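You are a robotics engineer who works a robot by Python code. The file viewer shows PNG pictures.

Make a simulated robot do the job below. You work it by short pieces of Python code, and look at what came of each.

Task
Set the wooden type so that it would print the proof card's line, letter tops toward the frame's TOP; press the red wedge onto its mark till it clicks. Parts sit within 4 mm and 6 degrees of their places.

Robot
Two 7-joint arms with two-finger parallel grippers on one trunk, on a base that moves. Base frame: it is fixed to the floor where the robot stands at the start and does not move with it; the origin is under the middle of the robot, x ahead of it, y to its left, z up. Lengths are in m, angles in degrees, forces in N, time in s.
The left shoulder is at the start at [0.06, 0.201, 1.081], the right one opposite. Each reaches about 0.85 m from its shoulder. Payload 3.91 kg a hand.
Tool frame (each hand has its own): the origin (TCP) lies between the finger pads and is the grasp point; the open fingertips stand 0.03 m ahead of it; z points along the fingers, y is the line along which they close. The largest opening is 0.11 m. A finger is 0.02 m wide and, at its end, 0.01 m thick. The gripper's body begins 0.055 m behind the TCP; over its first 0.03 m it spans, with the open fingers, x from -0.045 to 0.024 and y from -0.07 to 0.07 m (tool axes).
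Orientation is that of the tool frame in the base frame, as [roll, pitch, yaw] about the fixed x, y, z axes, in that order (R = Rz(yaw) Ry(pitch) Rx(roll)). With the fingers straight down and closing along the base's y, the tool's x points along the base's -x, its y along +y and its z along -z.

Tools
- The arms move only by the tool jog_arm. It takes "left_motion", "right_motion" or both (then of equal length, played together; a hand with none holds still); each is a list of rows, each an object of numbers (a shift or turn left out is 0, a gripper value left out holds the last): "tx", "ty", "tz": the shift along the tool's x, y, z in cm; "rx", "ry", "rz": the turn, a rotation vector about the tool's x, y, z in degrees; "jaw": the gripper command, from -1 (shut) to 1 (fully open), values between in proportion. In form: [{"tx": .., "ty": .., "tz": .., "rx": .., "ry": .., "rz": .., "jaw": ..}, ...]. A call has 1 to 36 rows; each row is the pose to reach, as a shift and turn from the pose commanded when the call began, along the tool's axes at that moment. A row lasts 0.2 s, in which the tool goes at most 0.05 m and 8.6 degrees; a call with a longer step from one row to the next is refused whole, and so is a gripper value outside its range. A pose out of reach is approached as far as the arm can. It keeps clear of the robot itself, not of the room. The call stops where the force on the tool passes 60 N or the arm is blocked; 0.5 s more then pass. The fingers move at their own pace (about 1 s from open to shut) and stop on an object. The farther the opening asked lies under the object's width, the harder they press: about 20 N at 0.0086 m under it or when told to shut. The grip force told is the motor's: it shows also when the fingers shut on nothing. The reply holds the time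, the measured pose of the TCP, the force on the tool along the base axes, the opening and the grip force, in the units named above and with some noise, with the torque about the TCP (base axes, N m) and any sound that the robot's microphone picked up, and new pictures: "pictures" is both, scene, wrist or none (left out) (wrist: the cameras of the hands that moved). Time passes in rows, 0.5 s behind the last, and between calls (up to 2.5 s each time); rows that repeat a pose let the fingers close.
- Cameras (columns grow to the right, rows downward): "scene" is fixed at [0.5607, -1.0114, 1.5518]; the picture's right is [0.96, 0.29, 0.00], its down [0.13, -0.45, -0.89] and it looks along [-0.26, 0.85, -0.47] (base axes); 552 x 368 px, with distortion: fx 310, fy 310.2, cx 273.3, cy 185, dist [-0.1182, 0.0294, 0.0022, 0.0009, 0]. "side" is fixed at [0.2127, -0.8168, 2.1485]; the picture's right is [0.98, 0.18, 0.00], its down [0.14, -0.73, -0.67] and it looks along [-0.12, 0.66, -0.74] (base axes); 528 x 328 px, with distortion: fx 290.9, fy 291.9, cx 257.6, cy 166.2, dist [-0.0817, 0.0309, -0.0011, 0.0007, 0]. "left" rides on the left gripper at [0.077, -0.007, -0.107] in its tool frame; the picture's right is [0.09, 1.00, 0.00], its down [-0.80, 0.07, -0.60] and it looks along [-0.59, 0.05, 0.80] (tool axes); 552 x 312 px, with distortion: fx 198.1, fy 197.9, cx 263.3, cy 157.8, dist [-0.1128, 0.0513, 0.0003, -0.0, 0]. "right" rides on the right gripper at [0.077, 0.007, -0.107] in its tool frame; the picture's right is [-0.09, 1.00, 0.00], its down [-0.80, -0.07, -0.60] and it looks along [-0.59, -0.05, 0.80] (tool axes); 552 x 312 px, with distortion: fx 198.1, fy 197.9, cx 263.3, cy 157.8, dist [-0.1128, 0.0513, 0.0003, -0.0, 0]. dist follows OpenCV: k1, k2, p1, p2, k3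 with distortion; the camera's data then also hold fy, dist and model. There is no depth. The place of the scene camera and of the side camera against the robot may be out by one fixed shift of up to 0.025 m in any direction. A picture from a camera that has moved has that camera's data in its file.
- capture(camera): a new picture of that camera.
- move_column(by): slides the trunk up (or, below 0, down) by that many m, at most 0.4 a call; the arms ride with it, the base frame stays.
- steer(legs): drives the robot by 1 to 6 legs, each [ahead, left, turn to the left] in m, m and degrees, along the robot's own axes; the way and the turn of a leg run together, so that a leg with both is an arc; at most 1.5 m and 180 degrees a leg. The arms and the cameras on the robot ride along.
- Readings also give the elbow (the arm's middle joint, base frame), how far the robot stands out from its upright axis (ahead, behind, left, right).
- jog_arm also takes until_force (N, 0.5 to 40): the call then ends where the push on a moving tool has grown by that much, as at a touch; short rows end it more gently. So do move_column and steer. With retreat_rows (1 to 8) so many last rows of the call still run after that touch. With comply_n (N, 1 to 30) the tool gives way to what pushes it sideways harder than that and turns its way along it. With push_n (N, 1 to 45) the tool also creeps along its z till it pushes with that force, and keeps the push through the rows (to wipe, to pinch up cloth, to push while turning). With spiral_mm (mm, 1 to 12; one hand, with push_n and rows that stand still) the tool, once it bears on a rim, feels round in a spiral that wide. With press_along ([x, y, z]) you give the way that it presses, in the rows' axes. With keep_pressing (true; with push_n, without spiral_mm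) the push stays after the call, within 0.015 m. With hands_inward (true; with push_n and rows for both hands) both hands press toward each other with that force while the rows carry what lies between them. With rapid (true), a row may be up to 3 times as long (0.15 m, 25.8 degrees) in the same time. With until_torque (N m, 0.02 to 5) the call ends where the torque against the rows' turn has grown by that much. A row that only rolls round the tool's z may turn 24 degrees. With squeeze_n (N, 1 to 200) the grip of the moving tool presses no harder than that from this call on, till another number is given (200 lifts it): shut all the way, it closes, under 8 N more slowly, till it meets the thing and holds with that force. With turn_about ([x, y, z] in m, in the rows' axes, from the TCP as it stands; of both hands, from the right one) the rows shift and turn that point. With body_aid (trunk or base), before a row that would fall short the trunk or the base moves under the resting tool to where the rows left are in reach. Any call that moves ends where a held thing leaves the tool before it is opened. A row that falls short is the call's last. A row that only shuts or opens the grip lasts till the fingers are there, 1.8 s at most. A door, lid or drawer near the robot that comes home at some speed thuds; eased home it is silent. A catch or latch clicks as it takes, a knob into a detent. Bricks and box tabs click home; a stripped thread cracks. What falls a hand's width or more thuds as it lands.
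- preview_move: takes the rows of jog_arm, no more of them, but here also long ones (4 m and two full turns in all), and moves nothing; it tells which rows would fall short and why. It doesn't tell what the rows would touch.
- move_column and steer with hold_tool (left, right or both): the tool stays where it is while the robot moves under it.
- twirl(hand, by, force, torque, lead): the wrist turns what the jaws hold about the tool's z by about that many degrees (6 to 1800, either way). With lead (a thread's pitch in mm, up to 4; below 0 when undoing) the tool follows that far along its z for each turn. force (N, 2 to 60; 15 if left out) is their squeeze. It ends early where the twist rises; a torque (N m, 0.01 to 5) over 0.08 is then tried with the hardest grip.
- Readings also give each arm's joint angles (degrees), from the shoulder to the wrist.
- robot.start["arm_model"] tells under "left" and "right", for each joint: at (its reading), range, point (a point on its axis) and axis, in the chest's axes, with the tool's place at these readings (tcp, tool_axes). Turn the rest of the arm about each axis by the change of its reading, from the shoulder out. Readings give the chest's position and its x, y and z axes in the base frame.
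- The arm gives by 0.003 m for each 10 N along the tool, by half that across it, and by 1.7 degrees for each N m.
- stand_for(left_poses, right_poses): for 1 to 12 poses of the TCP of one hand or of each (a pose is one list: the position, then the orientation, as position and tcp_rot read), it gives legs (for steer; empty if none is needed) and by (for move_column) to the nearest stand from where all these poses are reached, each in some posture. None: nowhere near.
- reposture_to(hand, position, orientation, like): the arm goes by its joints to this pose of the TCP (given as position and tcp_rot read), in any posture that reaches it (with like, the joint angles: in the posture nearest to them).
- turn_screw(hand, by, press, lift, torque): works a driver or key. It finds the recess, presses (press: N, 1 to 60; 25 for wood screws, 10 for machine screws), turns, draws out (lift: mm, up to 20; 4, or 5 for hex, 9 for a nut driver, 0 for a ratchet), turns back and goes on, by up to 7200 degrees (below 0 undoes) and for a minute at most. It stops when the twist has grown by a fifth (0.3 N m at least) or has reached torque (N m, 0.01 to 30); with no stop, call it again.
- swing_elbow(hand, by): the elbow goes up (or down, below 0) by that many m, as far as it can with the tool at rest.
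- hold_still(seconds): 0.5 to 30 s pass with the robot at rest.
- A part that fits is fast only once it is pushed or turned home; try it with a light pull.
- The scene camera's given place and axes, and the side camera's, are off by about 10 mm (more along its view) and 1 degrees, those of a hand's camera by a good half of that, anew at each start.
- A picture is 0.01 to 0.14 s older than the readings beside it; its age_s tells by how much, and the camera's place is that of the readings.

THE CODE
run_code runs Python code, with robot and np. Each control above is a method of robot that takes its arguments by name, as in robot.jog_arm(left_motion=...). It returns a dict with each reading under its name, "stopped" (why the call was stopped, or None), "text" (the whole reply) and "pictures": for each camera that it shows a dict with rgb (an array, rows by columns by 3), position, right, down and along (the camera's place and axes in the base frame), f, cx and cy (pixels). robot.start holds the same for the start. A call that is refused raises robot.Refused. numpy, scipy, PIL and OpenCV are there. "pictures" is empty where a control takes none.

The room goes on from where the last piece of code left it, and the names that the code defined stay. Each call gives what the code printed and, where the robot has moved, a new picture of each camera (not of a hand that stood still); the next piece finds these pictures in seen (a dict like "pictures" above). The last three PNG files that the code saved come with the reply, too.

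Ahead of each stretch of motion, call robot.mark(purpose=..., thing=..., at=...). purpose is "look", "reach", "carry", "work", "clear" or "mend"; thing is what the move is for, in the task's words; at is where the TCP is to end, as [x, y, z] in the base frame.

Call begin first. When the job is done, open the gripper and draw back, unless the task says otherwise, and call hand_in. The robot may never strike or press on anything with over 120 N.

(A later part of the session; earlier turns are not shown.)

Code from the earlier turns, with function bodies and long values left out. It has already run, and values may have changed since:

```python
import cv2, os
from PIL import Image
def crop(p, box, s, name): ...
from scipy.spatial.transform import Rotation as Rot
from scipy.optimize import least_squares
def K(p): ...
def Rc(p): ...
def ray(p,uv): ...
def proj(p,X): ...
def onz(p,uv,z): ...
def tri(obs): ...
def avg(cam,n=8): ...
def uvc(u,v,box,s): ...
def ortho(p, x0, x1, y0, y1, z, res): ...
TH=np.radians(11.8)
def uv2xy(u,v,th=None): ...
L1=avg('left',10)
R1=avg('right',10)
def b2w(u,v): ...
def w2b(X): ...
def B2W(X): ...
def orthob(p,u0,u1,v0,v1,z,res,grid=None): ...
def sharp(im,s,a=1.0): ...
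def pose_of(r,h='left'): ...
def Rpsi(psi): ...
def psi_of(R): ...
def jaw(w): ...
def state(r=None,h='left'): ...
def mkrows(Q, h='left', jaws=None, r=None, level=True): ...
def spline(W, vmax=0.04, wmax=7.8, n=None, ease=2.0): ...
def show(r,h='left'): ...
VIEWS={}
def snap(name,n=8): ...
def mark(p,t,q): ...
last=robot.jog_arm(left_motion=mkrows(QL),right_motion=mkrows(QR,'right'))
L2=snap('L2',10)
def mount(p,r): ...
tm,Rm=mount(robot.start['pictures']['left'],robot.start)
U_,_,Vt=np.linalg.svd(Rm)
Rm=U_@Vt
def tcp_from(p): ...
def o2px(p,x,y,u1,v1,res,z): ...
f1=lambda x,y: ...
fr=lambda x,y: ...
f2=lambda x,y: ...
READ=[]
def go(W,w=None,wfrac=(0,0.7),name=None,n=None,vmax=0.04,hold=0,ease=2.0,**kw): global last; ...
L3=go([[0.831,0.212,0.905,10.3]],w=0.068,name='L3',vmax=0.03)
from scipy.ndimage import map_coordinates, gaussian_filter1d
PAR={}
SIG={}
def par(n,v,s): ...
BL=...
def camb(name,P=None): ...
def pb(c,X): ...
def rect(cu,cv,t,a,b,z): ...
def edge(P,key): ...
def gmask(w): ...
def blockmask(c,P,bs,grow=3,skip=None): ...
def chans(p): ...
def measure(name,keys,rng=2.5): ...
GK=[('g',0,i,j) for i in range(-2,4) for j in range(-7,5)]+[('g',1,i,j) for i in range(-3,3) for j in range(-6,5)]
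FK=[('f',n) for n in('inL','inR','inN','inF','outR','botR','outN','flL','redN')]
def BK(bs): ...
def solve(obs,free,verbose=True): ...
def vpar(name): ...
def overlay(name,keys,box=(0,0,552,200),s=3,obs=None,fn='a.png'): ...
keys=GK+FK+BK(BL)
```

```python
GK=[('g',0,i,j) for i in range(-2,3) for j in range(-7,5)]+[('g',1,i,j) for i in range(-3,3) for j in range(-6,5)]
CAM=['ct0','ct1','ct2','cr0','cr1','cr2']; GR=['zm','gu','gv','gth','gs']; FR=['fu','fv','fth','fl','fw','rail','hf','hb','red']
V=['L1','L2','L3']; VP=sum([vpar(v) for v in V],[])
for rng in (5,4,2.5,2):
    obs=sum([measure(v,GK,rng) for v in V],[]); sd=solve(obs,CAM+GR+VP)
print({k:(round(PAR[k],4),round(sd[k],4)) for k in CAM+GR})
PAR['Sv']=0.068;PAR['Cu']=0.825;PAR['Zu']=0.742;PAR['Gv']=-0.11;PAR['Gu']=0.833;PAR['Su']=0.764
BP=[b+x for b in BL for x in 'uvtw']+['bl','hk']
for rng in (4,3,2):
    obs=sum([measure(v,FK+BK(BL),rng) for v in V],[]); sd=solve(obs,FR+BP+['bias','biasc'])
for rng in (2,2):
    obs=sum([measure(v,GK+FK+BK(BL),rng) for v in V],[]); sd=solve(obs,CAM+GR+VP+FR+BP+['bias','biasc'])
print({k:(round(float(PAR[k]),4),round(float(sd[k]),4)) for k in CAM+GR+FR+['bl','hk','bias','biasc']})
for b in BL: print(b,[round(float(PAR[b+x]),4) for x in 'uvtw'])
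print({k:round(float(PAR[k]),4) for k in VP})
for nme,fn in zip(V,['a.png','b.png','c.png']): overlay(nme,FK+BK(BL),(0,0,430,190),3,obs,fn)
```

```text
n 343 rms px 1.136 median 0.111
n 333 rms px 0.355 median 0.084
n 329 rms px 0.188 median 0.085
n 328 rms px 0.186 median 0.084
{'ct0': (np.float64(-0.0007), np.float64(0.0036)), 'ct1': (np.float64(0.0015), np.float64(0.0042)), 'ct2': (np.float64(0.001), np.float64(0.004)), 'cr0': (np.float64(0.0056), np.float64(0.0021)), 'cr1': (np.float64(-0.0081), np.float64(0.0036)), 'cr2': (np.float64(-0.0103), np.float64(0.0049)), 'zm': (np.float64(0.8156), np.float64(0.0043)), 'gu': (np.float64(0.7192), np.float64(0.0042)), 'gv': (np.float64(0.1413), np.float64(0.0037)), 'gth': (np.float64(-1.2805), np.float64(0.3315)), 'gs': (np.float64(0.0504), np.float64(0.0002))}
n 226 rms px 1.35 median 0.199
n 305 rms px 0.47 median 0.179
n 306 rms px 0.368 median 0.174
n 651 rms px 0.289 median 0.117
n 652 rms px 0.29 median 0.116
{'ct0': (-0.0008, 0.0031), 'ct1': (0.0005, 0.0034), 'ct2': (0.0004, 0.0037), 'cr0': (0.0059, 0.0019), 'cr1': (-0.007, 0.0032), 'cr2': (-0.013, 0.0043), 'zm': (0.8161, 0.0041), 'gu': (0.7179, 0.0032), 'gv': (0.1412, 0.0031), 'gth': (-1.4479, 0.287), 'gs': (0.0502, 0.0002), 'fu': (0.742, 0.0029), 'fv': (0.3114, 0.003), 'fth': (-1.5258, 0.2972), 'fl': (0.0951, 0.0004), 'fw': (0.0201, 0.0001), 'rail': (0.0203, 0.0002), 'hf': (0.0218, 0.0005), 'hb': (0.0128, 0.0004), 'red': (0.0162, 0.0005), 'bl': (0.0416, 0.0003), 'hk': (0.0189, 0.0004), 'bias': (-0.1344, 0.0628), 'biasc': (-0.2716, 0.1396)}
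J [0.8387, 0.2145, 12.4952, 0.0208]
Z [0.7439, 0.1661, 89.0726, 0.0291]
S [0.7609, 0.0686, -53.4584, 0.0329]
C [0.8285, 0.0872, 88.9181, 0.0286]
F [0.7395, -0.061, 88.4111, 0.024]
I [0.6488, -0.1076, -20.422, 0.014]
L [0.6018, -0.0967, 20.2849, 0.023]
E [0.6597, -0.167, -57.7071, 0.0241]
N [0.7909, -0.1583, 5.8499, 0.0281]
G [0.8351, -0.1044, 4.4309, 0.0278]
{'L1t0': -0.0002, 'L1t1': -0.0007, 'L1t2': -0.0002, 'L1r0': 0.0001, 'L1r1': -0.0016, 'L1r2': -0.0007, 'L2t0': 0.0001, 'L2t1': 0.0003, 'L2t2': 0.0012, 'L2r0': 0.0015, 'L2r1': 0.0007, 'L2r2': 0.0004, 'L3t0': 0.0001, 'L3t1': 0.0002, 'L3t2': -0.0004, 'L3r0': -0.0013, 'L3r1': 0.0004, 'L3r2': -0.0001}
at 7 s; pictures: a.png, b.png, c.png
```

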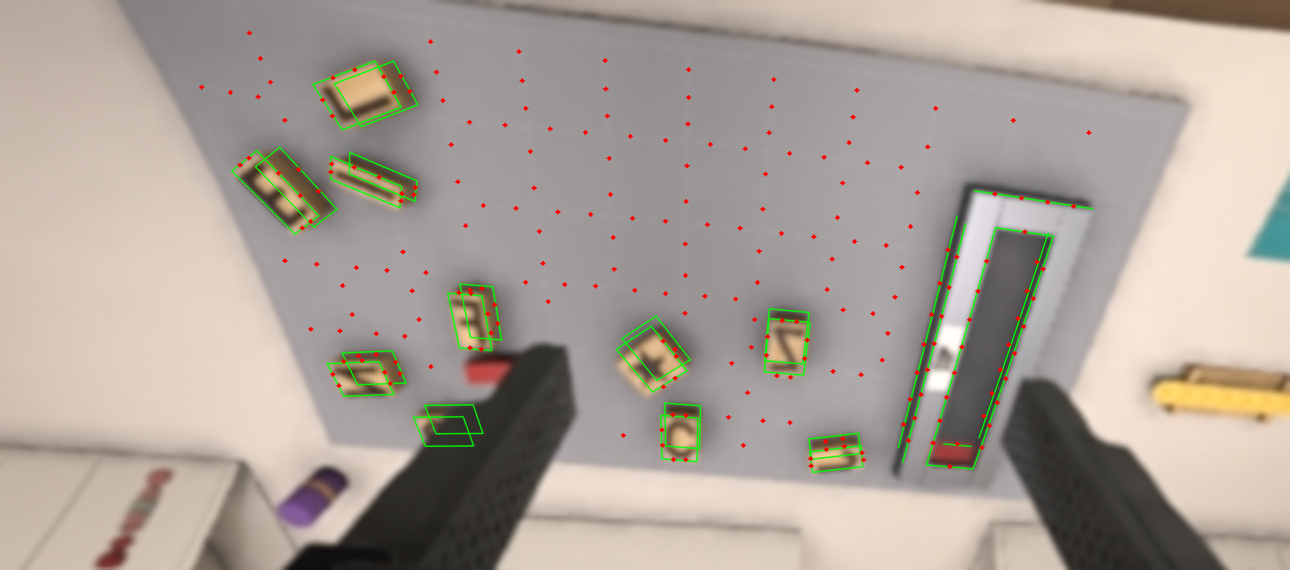

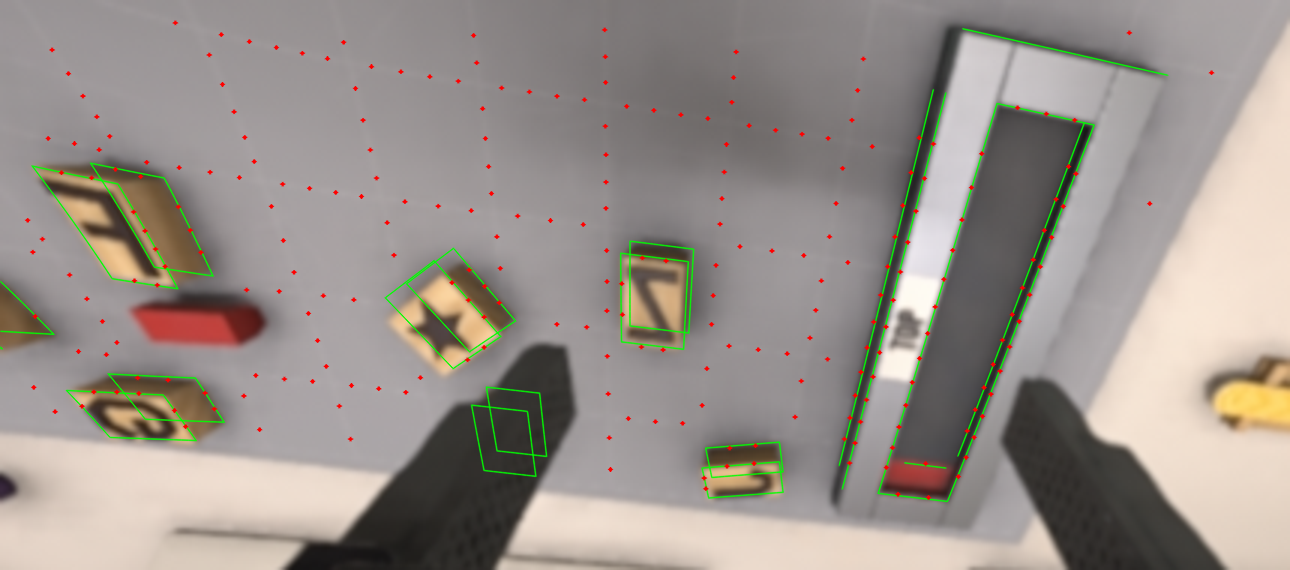

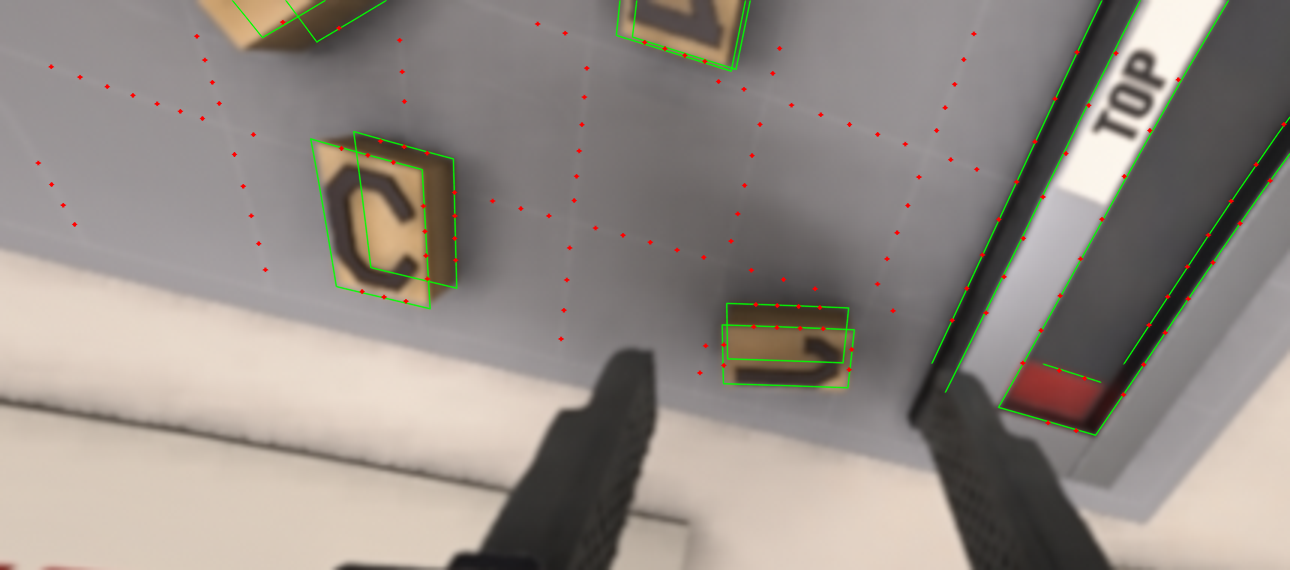

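```python
def gam(im,g=0.55): return (255*(im/255.)**g).astype(np.uint8)
def zoom(rgb,box,s,grid=5,g=1):
    im=np.array(Image.fromarray(gam(rgb,g)).crop(box).resize(((box[2]-box[0])*s,(box[3]-box[1])*s),Image.BICUBIC))
    for x in range(box[0],box[2]):
        if x%grid==0: X=int((x-box[0]+.5)*s); cv2.line(im,(X,0),(X,6),(255,255,0),1); cv2.putText(im,str(x),(X-12,18),0,.35,(255,255,0),1)
    for y in range(box[1],box[3]):
        if y%grid==0: Y=int((y-box[1]+.5)*s); cv2.line(im,(0,Y),(6,Y),(255,255,0),1); cv2.putText(im,str(y),(8,Y+4),0,.35,(255,255,0),1)
    return im
tm=np.array([0.0779,-0.0064,-0.1069])
def toolcam(P=None):
    P=P or PAR; q=dict(L3); dt=np.array([P['ct%d'%i] for i in range(3)]); dr=np.array([P['cr%d'%i] for i in range(3)])
    q['position']=tm+Rm.T@dt; q['right'],q['down'],q['along']=Rot.from_rotvec(dr).as_matrix()@Rm; return q
tc=toolcam(); rows=[]
for p,w,boxes in ((L2,.11,[(150,105,210,155),(320,115,380,165)]),(L3,.068,[(178,105,238,155),(292,115,352,165)])):
    row=[]
    for box,sg in zip(boxes,(-1,1)):
        im=zoom(p['rgb'],box,11,g=0.7)
        for x in(-.01,.01):
            for y,z in((w/2,.03),(w/2+.01,.03),(w/2,0)):
                uv=(proj(tc,[x,sg*y,z])[0]-box[:2]+.5)*11; cv2.circle(im,tuple(uv.astype(int)),3,(255,0,0),-1)
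        row.append(im)
    rows.append(np.hstack(row))
Image.fromarray(np.vstack(rows)).save('a.png')
Image.fromarray(zoom(L3['rgb'],(230,92,295,140),18)).save('b.png')
Image.fromarray(zoom(L3['rgb'],(310,90,400,170),13,g=0.7)).save('c.png')
```

```text
at 7 s; pictures: a.png, b.png, c.png
```

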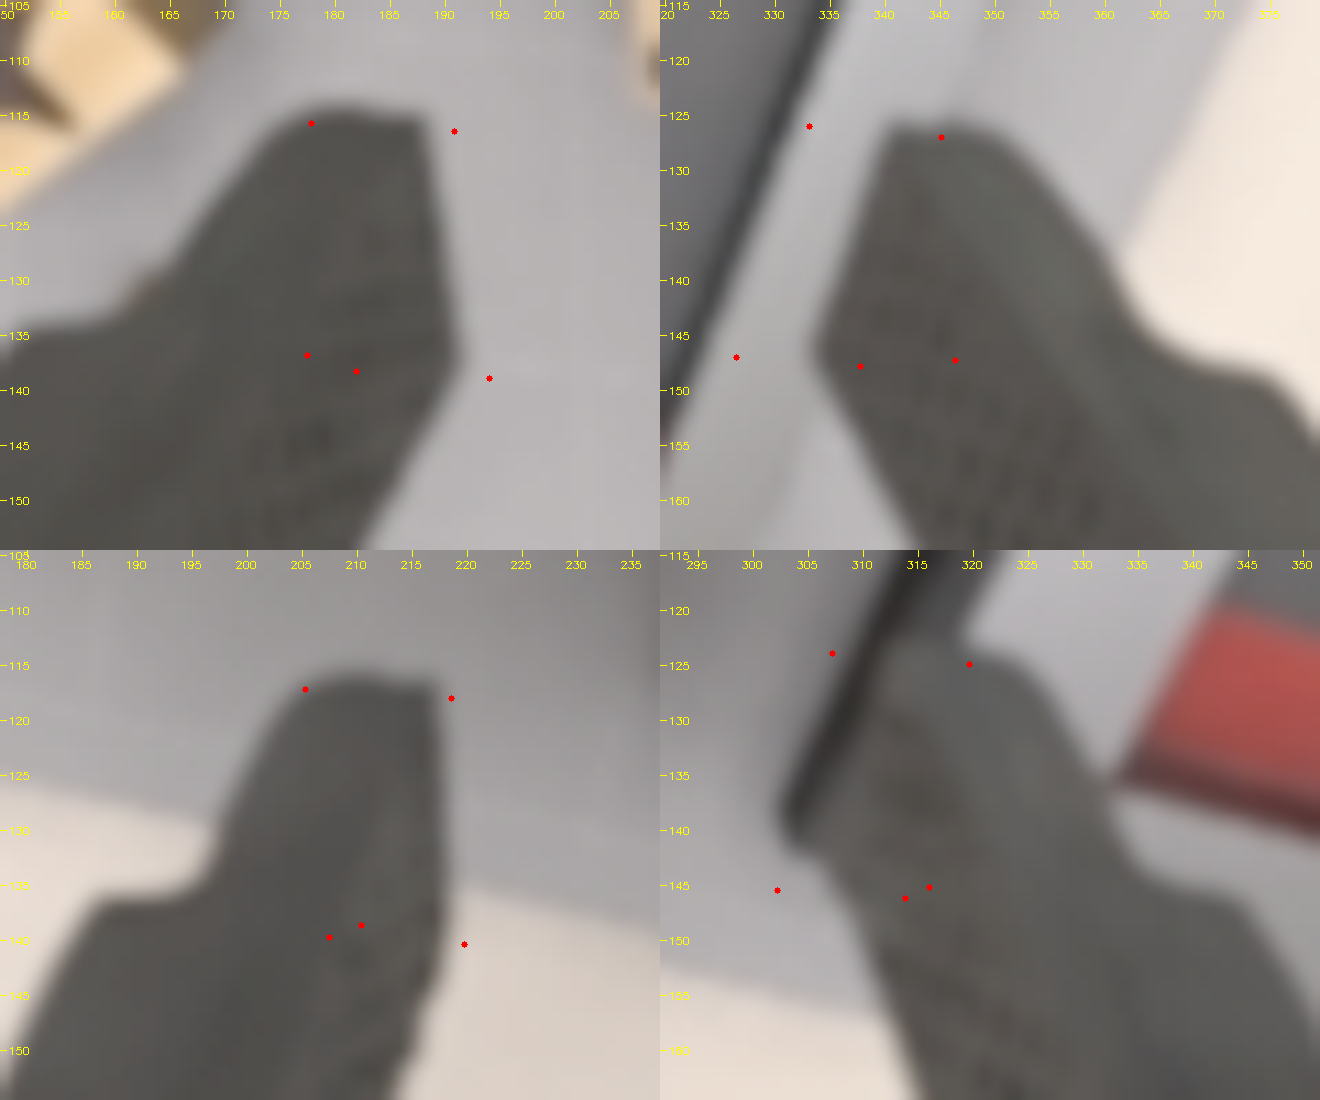

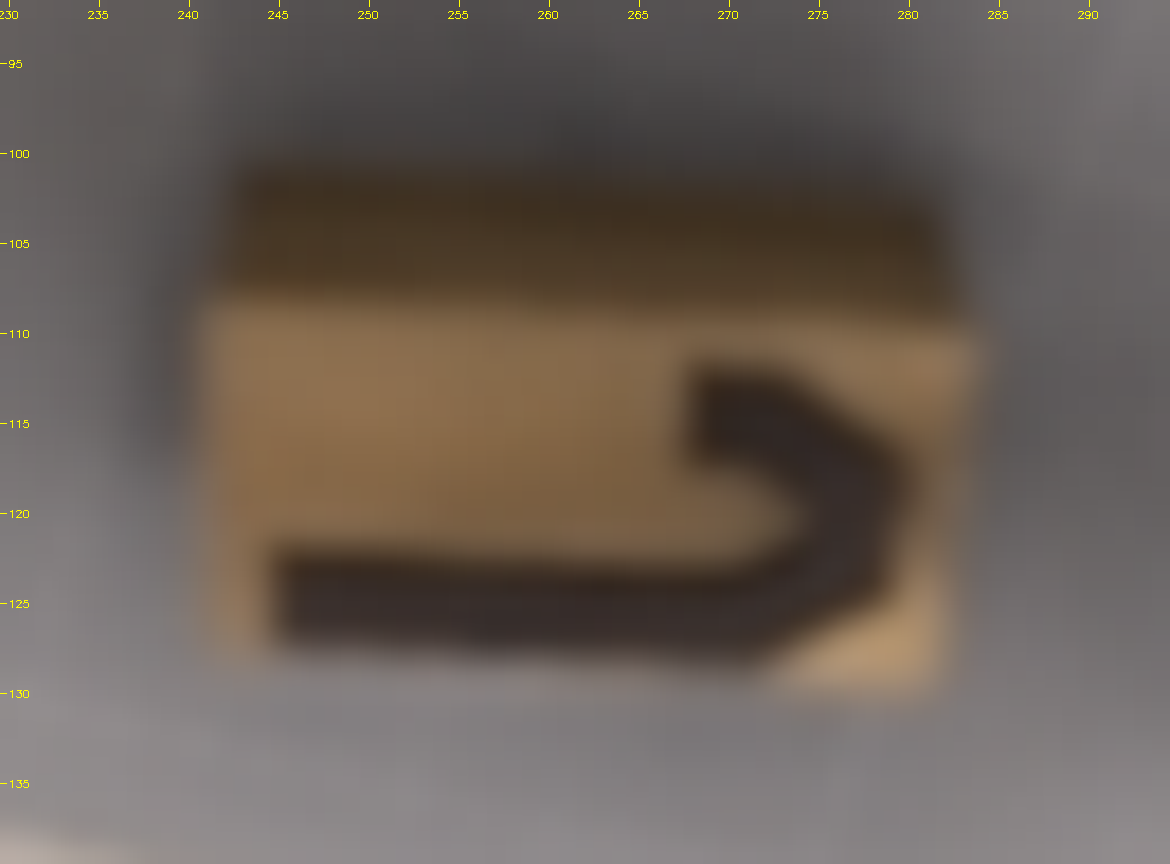

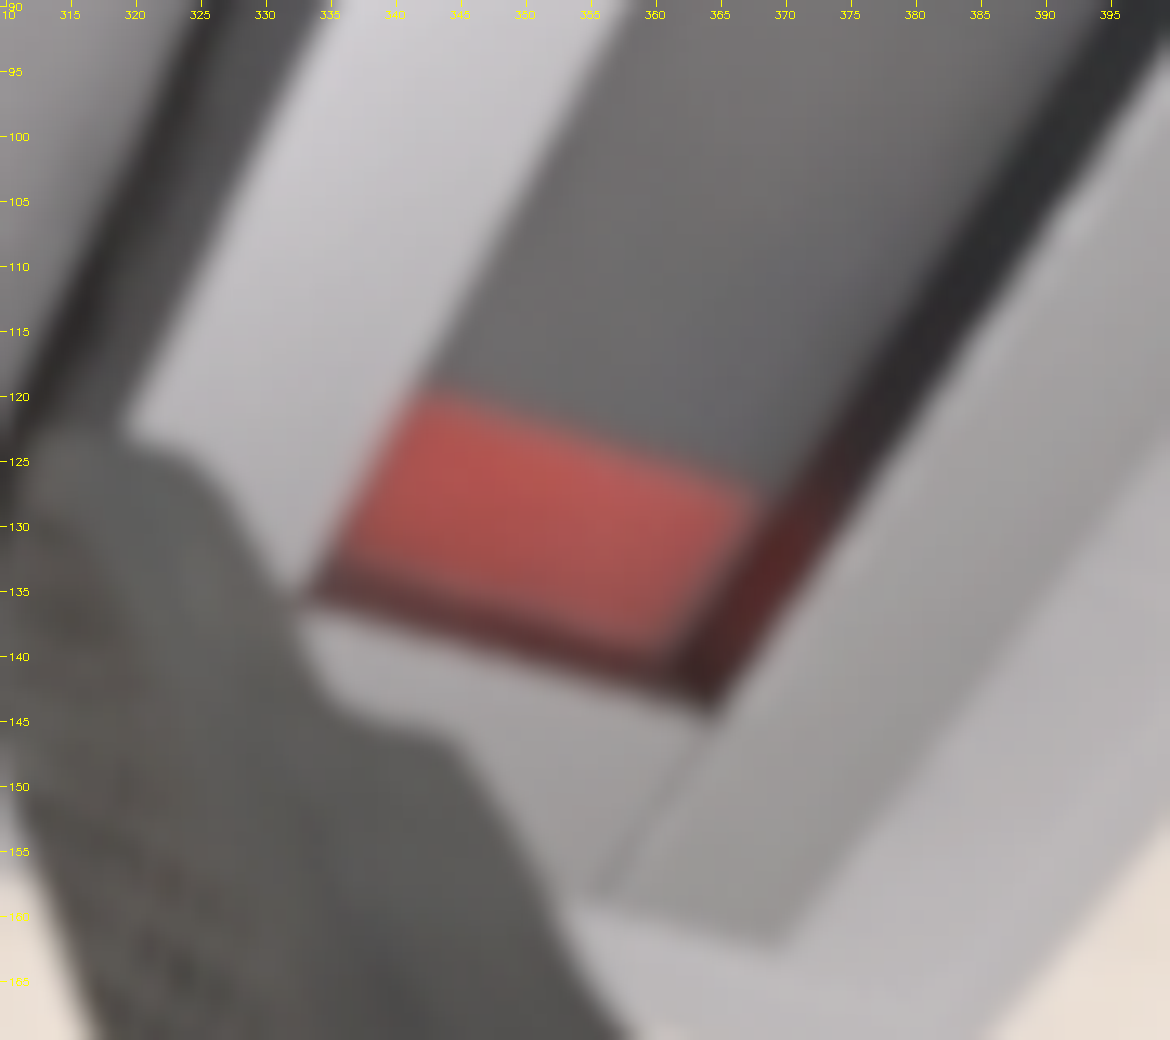

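```python
FING=[(.11,1,-1,(188.2,115.0),.4),(.11,-1,-1,(191.7,138.3),.5),(.11,1,1,(340.0,125.4),.4),(.11,-1,1,(332.9,146.6),.5),
      (.068,1,-1,(217.4,116.2),.4),(.068,-1,-1,(218.3,139.3),1.0),(.068,1,1,(311.3,122.6),1.0)]
par('hw',0.01,0.0004);par('dw',0,0.0005);par('ftz',0.03,0.0005)
for i in range(3): SIG['ct%d'%i]=(0,0.007);SIG['cr%d'%i]=(0,0.012)
SIG['gs']=(0.05,0.0002)
def fres(P):
    tc=toolcam(P)
    return np.concatenate([(proj(tc,[sx*P['hw'],sy*(w/2+P['dw']),P['ftz']])[0]-uv)/s for w,sx,sy,uv,s in FING])
EXTRA=[fres]
def solve(obs,free,verbose=True):
    names=sorted({o[0] for o in obs}); keys=list({o[1] for o in obs}); ki={k:i for i,k in enumerate(keys)}
    G={}
    for nme in names:
        oo=[o for o in obs if o[0]==nme]
        G[nme]=(np.array([ki[o[1]] for o in oo]),np.array([o[2] for o in oo]),np.array([o[3] for o in oo]),np.array([o[4] for o in oo]),np.array([o[5]=='l' for o in oo]),np.array([o[5] in 'yr' for o in oo]))
    sg=np.array([SIG[f][1] for f in free]); mu=np.array([SIG[f][0] for f in free]); x0=np.array([PAR[f] for f in free])
    def res(x):
        P=dict(PAR); P.update(zip(free,x0+x*sg)); E=np.array([edge(P,k)[:2] for k in keys]); r=[]
        for nme in names:
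            i,t,uv,n,il,ic=G[nme]; X=E[i,0]+(E[i,1]-E[i,0])*t[:,None]
            r.append((((pb(camb(nme,P),X)-uv)*n).sum(1)-il*P['bias']-ic*P['biasc'])/0.3)
        r=np.concatenate(r); r=np.sign(r)*np.sqrt(2*(np.sqrt(1+r*r)-1))
        return np.concatenate([r,(x0+x*sg-mu)/sg]+[f(P) for f in EXTRA])
    s=least_squares(res,np.zeros(len(free)),max_nfev=25,diff_step=None,jac=lambda x:(lambda r0:np.array([(res(x+1e-4*e)-r0)/1e-4 for e in np.eye(len(x))]).T)(res(x)))
    PAR.update(zip(free,x0+s.x*sg)); cov=np.linalg.pinv(s.jac.T@s.jac); sd=dict(zip(free,np.sqrt(np.diag(cov))*sg))
    r=res(s.x)[:len(obs)]*.3
    if verbose: print('n',len(obs),'rms px',np.sqrt((r**2).mean()).round(3),'median',np.median(np.abs(r)).round(3))
    return sd
par('Su',0.7675,0.02);par('Sv',0.0665,0.02);par('St',40,10);par('Sw',0.034,0.005)
FP=['hw','dw','ftz']
obs=sum([measure(v,BK('S'),3) for v in V],[]); sd=solve(obs,['Su','Sv','St','Sw'])
for rng in (2,2):
    obs=sum([measure(v,GK+FK+BK(BL),rng) for v in V],[]); sd=solve(obs,CAM+GR+VP+FR+BP+FP+['bias','biasc'])
def report(ks): print({k:(round(float(PAR[k]),4),round(float(sd.get(k,0)),4)) for k in ks})
report(CAM+GR+FR+FP+['bl','hk','bias','biasc']); print(fres(PAR).round(1))
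for b in BL: print(b,[round(float(PAR[b+x]),4) for x in 'uvtw'])
print({k:round(float(PAR[k]),4) for k in VP}); print(toolcam()['position'])
print('tcp by camera',w2b(tcp_from(L3)[0]), state())
overlay('L3',FK+BK(BL),(90,20,400,170),4,obs,'a.png');overlay('L2',FK+BK(BL),(0,0,430,190),3,obs,'b.png');
```

```text
n 25 rms px 0.407 median 0.232
n 659 rms px 0.226 median 0.117
n 663 rms px 0.225 median 0.115
{'ct0': (-0.0025, 0.0003), 'ct1': (0.0001, 0.0004), 'ct2': (0.0095, 0.0013), 'cr0': (0.0054, 0.0016), 'cr1': (-0.0079, 0.0019), 'cr2': (-0.012, 0.0021), 'zm': (0.809, 0.0014), 'gu': (0.723, 0.0007), 'gv': (0.1406, 0.0004), 'gth': (-1.3602, 0.1461), 'gs': (0.0502, 0.0001), 'fu': (0.7468, 0.0008), 'fv': (0.3107, 0.0005), 'fth': (-1.4525, 0.1606), 'fl': (0.095, 0.0003), 'fw': (0.0201, 0.0001), 'rail': (0.0203, 0.0002), 'hf': (0.0217, 0.0004), 'hb': (0.0128, 0.0003), 'red': (0.0161, 0.0004), 'hw': (0.0097, 0.0002), 'dw': (0.0003, 0.0004), 'ftz': (0.0299, 0.0005), 'bl': (0.0414, 0.0002), 'hk': (0.0188, 0.0003), 'bias': (-0.146, 0.0544), 'biasc': (-0.1769, 0.1093)}
[-0.2 -0.6 -0.4 -0.4 -0.3 -0.4 -0.6  0.6  0.4  0.6  0.5  0.4  1.2  0.4]
J [0.8436, 0.214, 12.577, 0.0207]
Z [0.749, 0.1654, 89.3223, 0.0287]
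S [0.7711, 0.0667, 38.0699, 0.0345]
C [0.8336, 0.0869, 88.9928, 0.0283]
F [0.7448, -0.0615, 88.5175, 0.024]
I [0.6543, -0.108, -20.3161, 0.0137]
L [0.6075, -0.0973, 20.3403, 0.0228]
E [0.6654, -0.1674, -57.6356, 0.024]
N [0.7963, -0.1585, 5.8771, 0.0279]
G [0.8405, -0.1046, 4.4989, 0.0276]
{'L1t0': -0.0001, 'L1t1': -0.0004, 'L1t2': -0.0002, 'L1r0': 0.0001, 'L1r1': -0.002, 'L1r2': -0.0007, 'L2t0': 0.0002, 'L2t1': 0.0003, 'L2t2': 0.0009, 'L2r0': 0.0019, 'L2r1': 0.0005, 'L2r2': 0.0006, 'L3t0': -0.0, 'L3t1': 0.0001, 'L3t2': -0.0008, 'L3r0': -0.0019, 'L3r1': 0.0005, 'L3r2': 0.0003}
[ 0.0719327  -0.00843841 -0.09931076]
tcp by camera [0.83240871 0.21267753 0.90396994] [ 0.83285071  0.21247548  0.9042     10.39991273]
at 7 s; pictures: a.png, b.png
```

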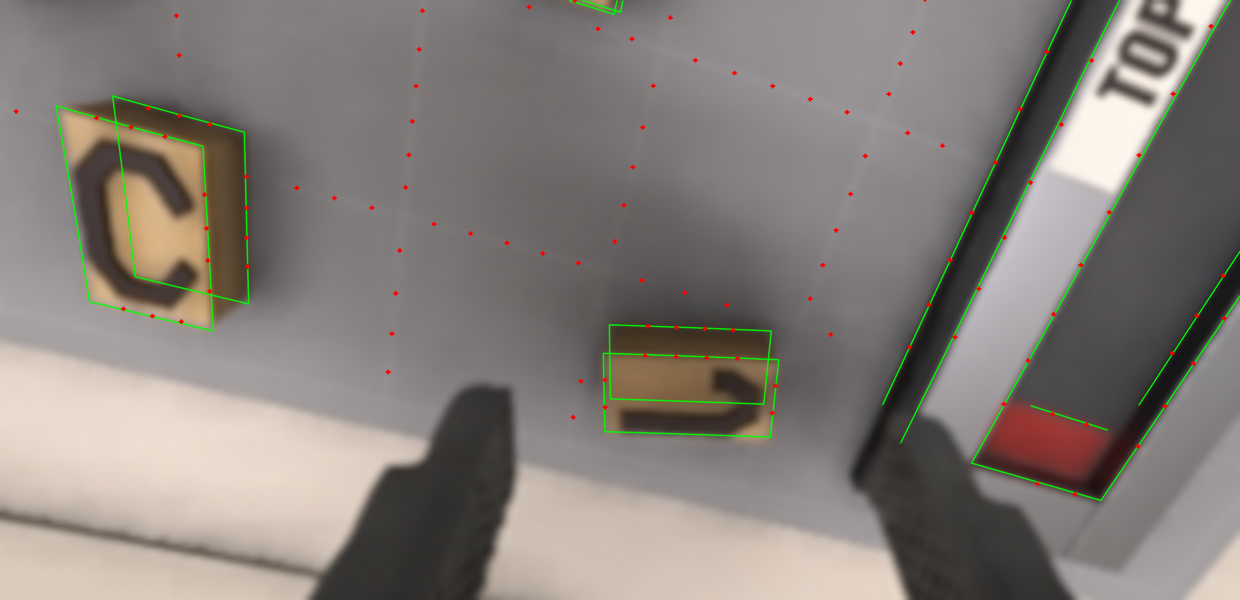

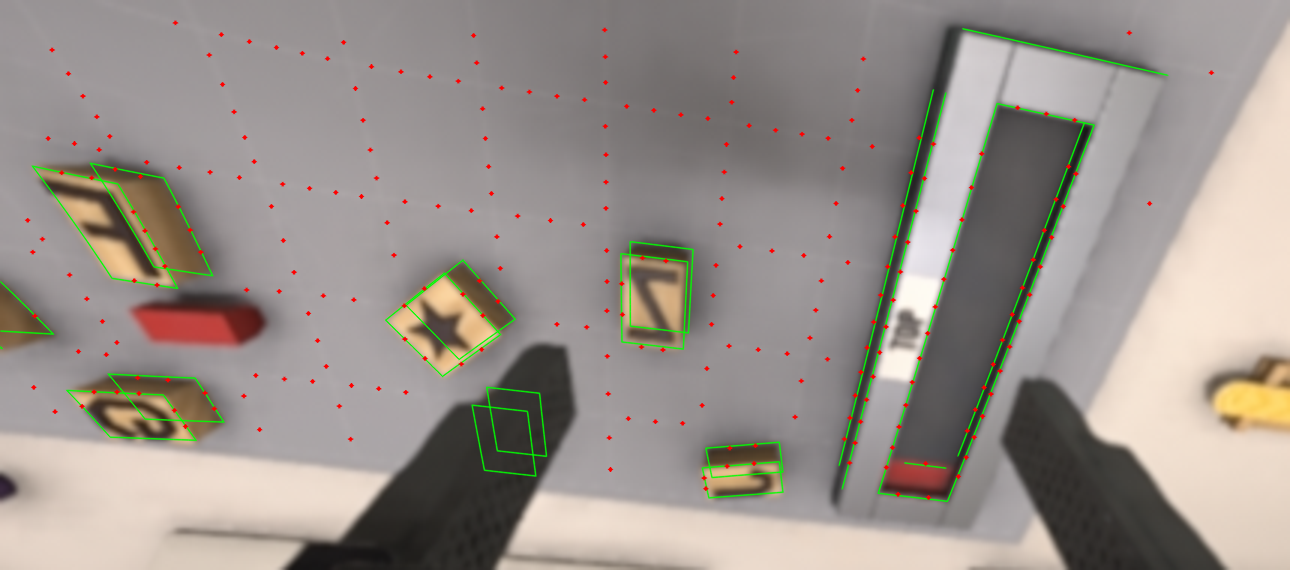

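```python
def snap(name,n=8,blocks=None):
    p=avg('left',n); p['w']=last['left_grip_width']; p['blocks']=list(blocks if blocks is not None else LOOSE); VIEWS[name]=p; vpar(name); return p
LOOSE=list(BL)
ZG=0.8515
L4=go([[0.842,0.2137,0.875,12.3],[0.8443,0.2142,ZG,12.5]],w=0.056,name='L4',vmax=0.02)
overlay('L4',BK('J')+FK,(180,60,380,190),6,None,'a.png');
```

```text
stopped: None | state [ 0.8428  0.2138  0.8525 12.3995] rot [-179.7, 0.2, -155.8] F [0.5, 0.0, -0.7] T [-0.01, 0.0, -0.01] w 0.056 gf 0.0 q [9.6, 58.5, -6.3, 61.7, -16.8, 56.4, 8.4]
   > left joints allow a turn about the tool's z of: [200.0, -190.0]
   mount [ 0.0773 -0.0071 -0.1064]
at 9 s; pictures: scene, left, side, a.png
```

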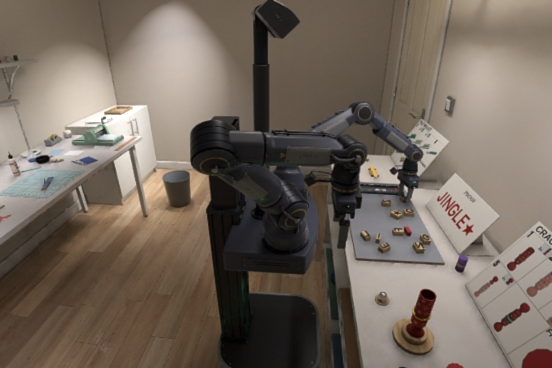

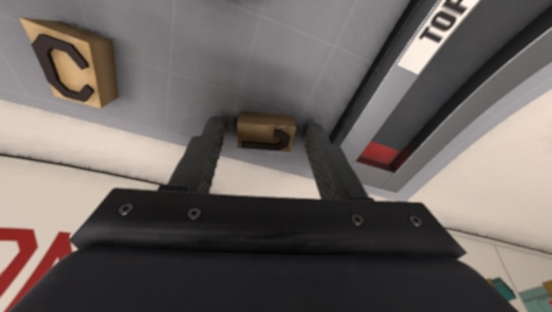

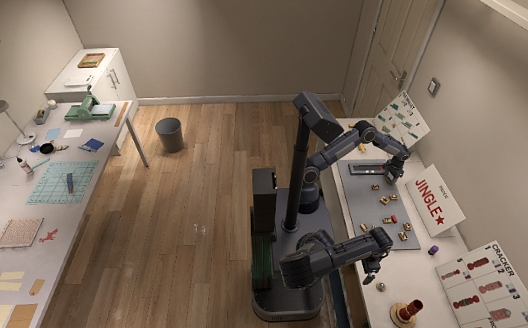

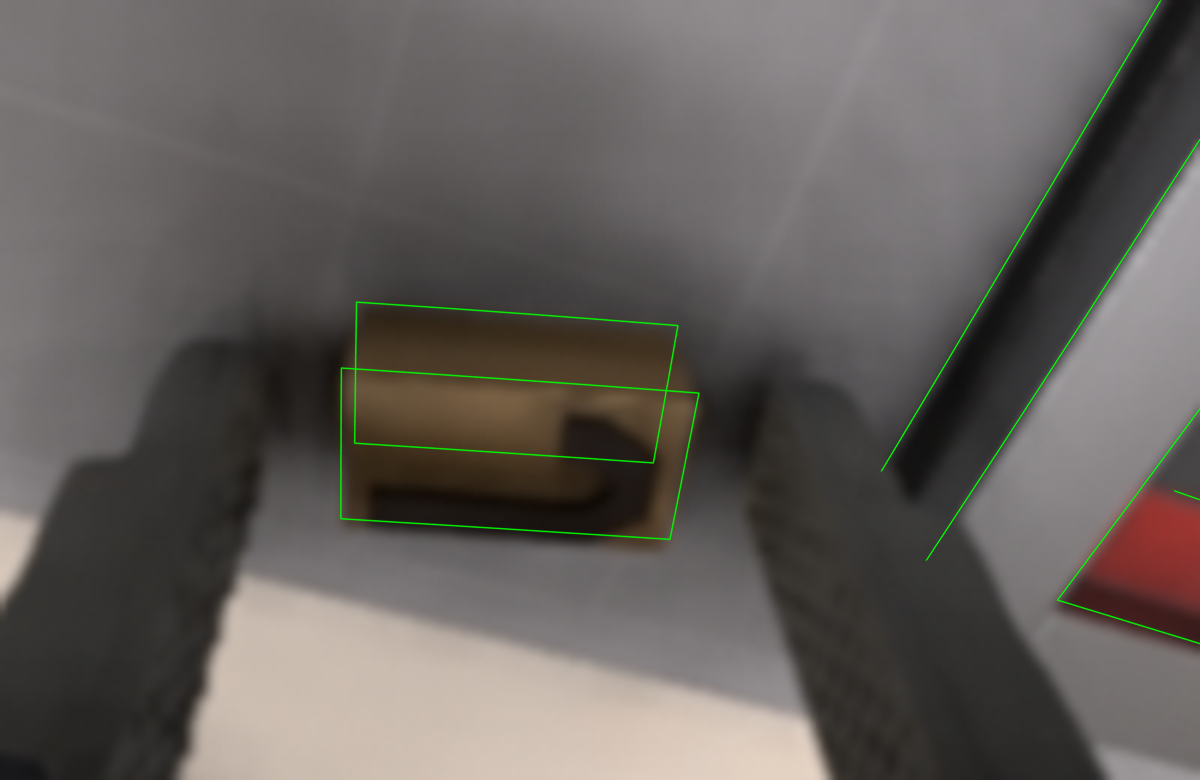

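```python
V=['L1','L2','L3','L4']; VP=sum([vpar(v) for v in V],[])
PAR['Jw']=0.022;PAR['Ju']+=0.0006;SIG['Jw']=(0.022,0.001)
for rng in (2.5,2):
    obs=sum([measure(v,GK+FK+BK(BL),rng) for v in V],[]); sd=solve(obs,CAM+GR+VP+FR+BP+FP+['bias','biasc'])
report(CAM+GR+FR+FP+['bl','hk','bias','biasc','Ju','Jv','Jt','Jw']+vpar('L4'))
def tcp_cal(name):
    c=camb(name); t=toolcam(); R=(Rc(t).T@Rc(c)).T
    return w2b(c['position']-R@t['position']),R
t,R=tcp_cal('L4'); print(t,psi_of(R),Rot.from_matrix(R).as_euler('xyz',degrees=True))
def close(q=None,n=2):
    global last
    s=state(); q=s if q is None else np.array(q)
    Q=[s+(q-s)*0.7,q]+[q]*n
    last=robot.jog_arm(left_motion=mkrows(Q,jaws=[None,-1]+[-1]*n)); show(last)
close([PAR['Ju'],PAR['Jv'],ZG,PAR['Jt']])
L5=snap('L5')
overlay('L5',BK('J')+FK,(180,60,380,190),6,None,'a.png');
```

```text
n 819 rms px 0.233 median 0.125
n 819 rms px 0.221 median 0.124
{'ct0': (-0.0023, 0.0003), 'ct1': (0.0, 0.0004), 'ct2': (0.0095, 0.0013), 'cr0': (0.0061, 0.0014), 'cr1': (-0.0066, 0.0017), 'cr2': (-0.0119, 0.0019), 'zm': (0.8094, 0.0013), 'gu': (0.7231, 0.0007), 'gv': (0.1407, 0.0004), 'gth': (-1.386, 0.1345), 'gs': (0.0502, 0.0001), 'fu': (0.7473, 0.0007), 'fv': (0.3106, 0.0005), 'fth': (-1.4589, 0.1476), 'fl': (0.0953, 0.0002), 'fw': (0.0202, 0.0001), 'rail': (0.02, 0.0001), 'hf': (0.0214, 0.0002), 'hb': (0.012, 0.0002), 'red': (0.0163, 0.0002), 'hw': (0.0097, 0.0002), 'dw': (0.0003, 0.0004), 'ftz': (0.0299, 0.0005), 'bl': (0.0412, 0.0002), 'hk': (0.0196, 0.0002), 'bias': (-0.0775, 0.0439), 'biasc': (-0.2887, 0.0828), 'Ju': (0.8441, 0.0009), 'Jv': (0.2141, 0.0004), 'Jt': (12.6859, 0.4576), 'Jw': (0.022, 0.001), 'L4t0': (0.0002, 0.0003), 'L4t1': (-0.0002, 0.0003), 'L4t2': (0.0001, 0.0004), 'L4r0': (-0.0002, 0.0014), 'L4r1': (0.0009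, 0.0011), 'L4r2': (0.0007, 0.001)}
[0.84305399 0.2136222  0.85167826] 12.572114994384862 [-1.79754949e+02  8.75974158e-02 -1.55627698e+02]
stopped: None | state [ 0.8431  0.2143  0.8504 12.8   ] rot [180.0, -0.1, -155.4] F [-0.6, -0.4, -0.2] T [0.03, 0.01, -0.02] w 0.0395 gf 19.8 q [9.5, 59.1, -6.5, 60.8, -16.7, 57.0, 8.8]
   > left joints allow a turn about the tool's z of: [200.0, -190.0]
at 10 s; pictures: scene, left, side, a.png
```

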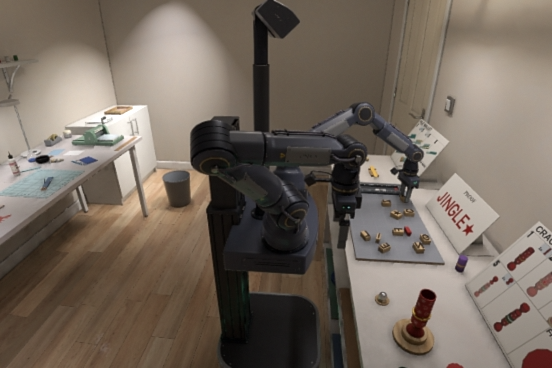

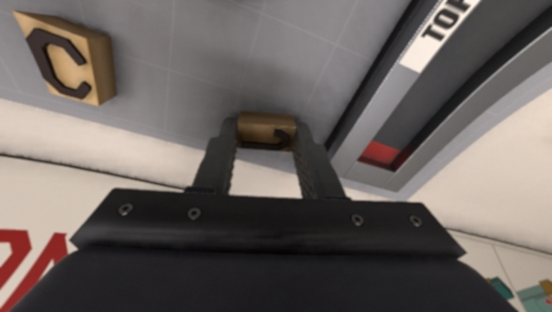

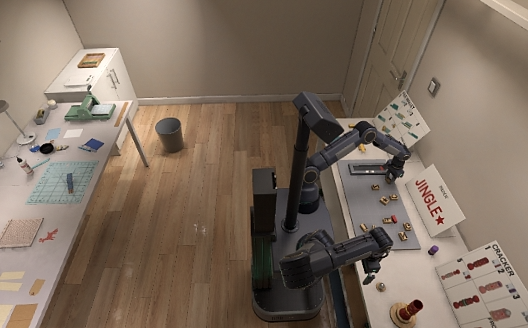

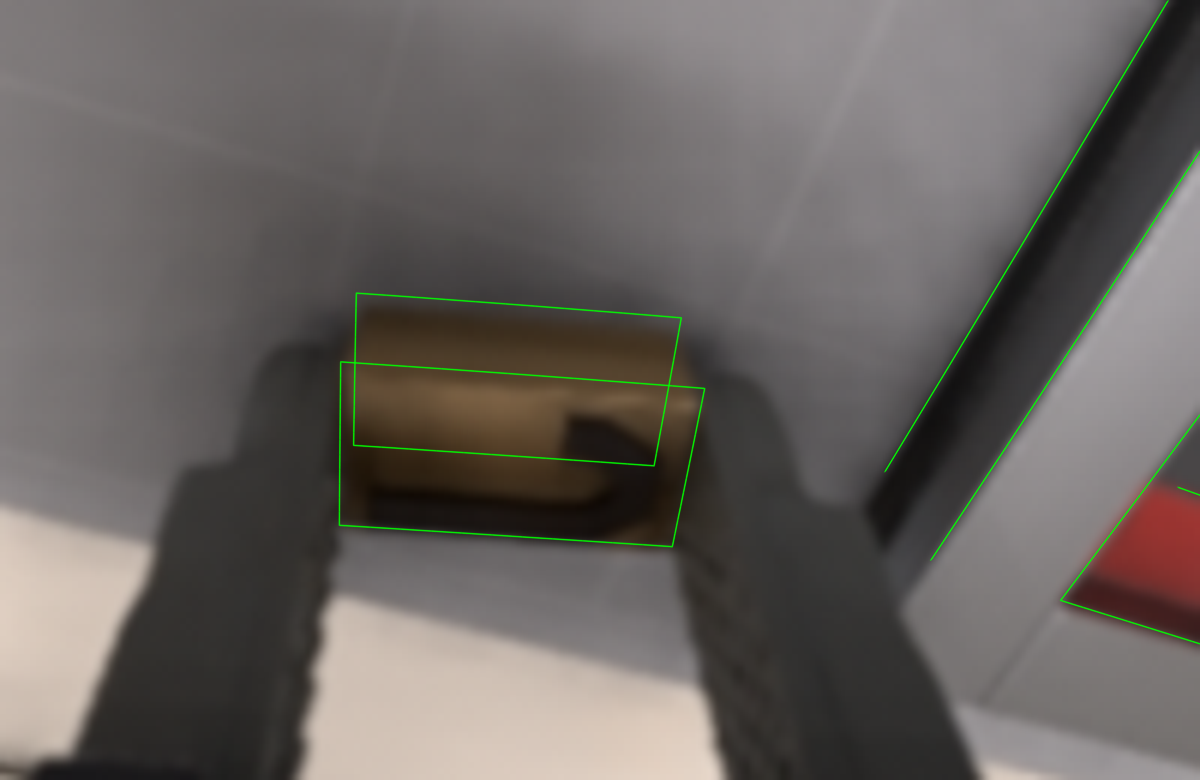

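```python
def fpose(a,z,b=0,dpsi=0):
    p=rect(PAR['fu'],PAR['fv'],PAR['fth'],a-PAR['fl'],b,z); return [p[0],p[1],z,PAR['fth']+dpsi]
def tofr(t,psi=0):
    c,s=np.cos(np.radians(PAR['fth'])),np.sin(np.radians(PAR['fth'])); du,dv=t[0]-PAR['fu'],t[1]-PAR['fv']
    return np.array([du*c+dv*s+PAR['fl'],-du*s+dv*c,t[2],psi-PAR['fth']])
LOOSE.remove('J')
for v in V: VIEWS[v].setdefault('blocks',list(BL))
s=state()
mark('carry','type block J',fpose(0.011,0.8625))
h=fpose(0.015,0.877)
L6=go([[s[0]-0.002,s[1]+0.001,0.880,s[3]],[s[0]-0.03,s[1]+0.018,0.905,s[3]-2],[h[0]+0.025,h[1]-0.012,0.903,h[3]+1],h],name='L6',vmax=0.033)
overlay('L6',FK,(150,0,400,190),5,None,'a.png');
```

```text
stopped: None | state [ 0.6688  0.3116  0.8784 -1.2   ] rot [-179.9, 0.0, -169.4] F [0.4, 0.5, 0.2] T [0.03, 0.02, 0.01] w 0.0395 gf 20.3 q [24.3, 33.8, -6.5, 96.8, -21.0, 41.5, -16.0]
   > left joints allow a turn about the tool's z of: [180.0, -250.0]
   mount [ 0.0779 -0.0071 -0.107 ]
at 13 s; pictures: scene, left, side, a.png
```

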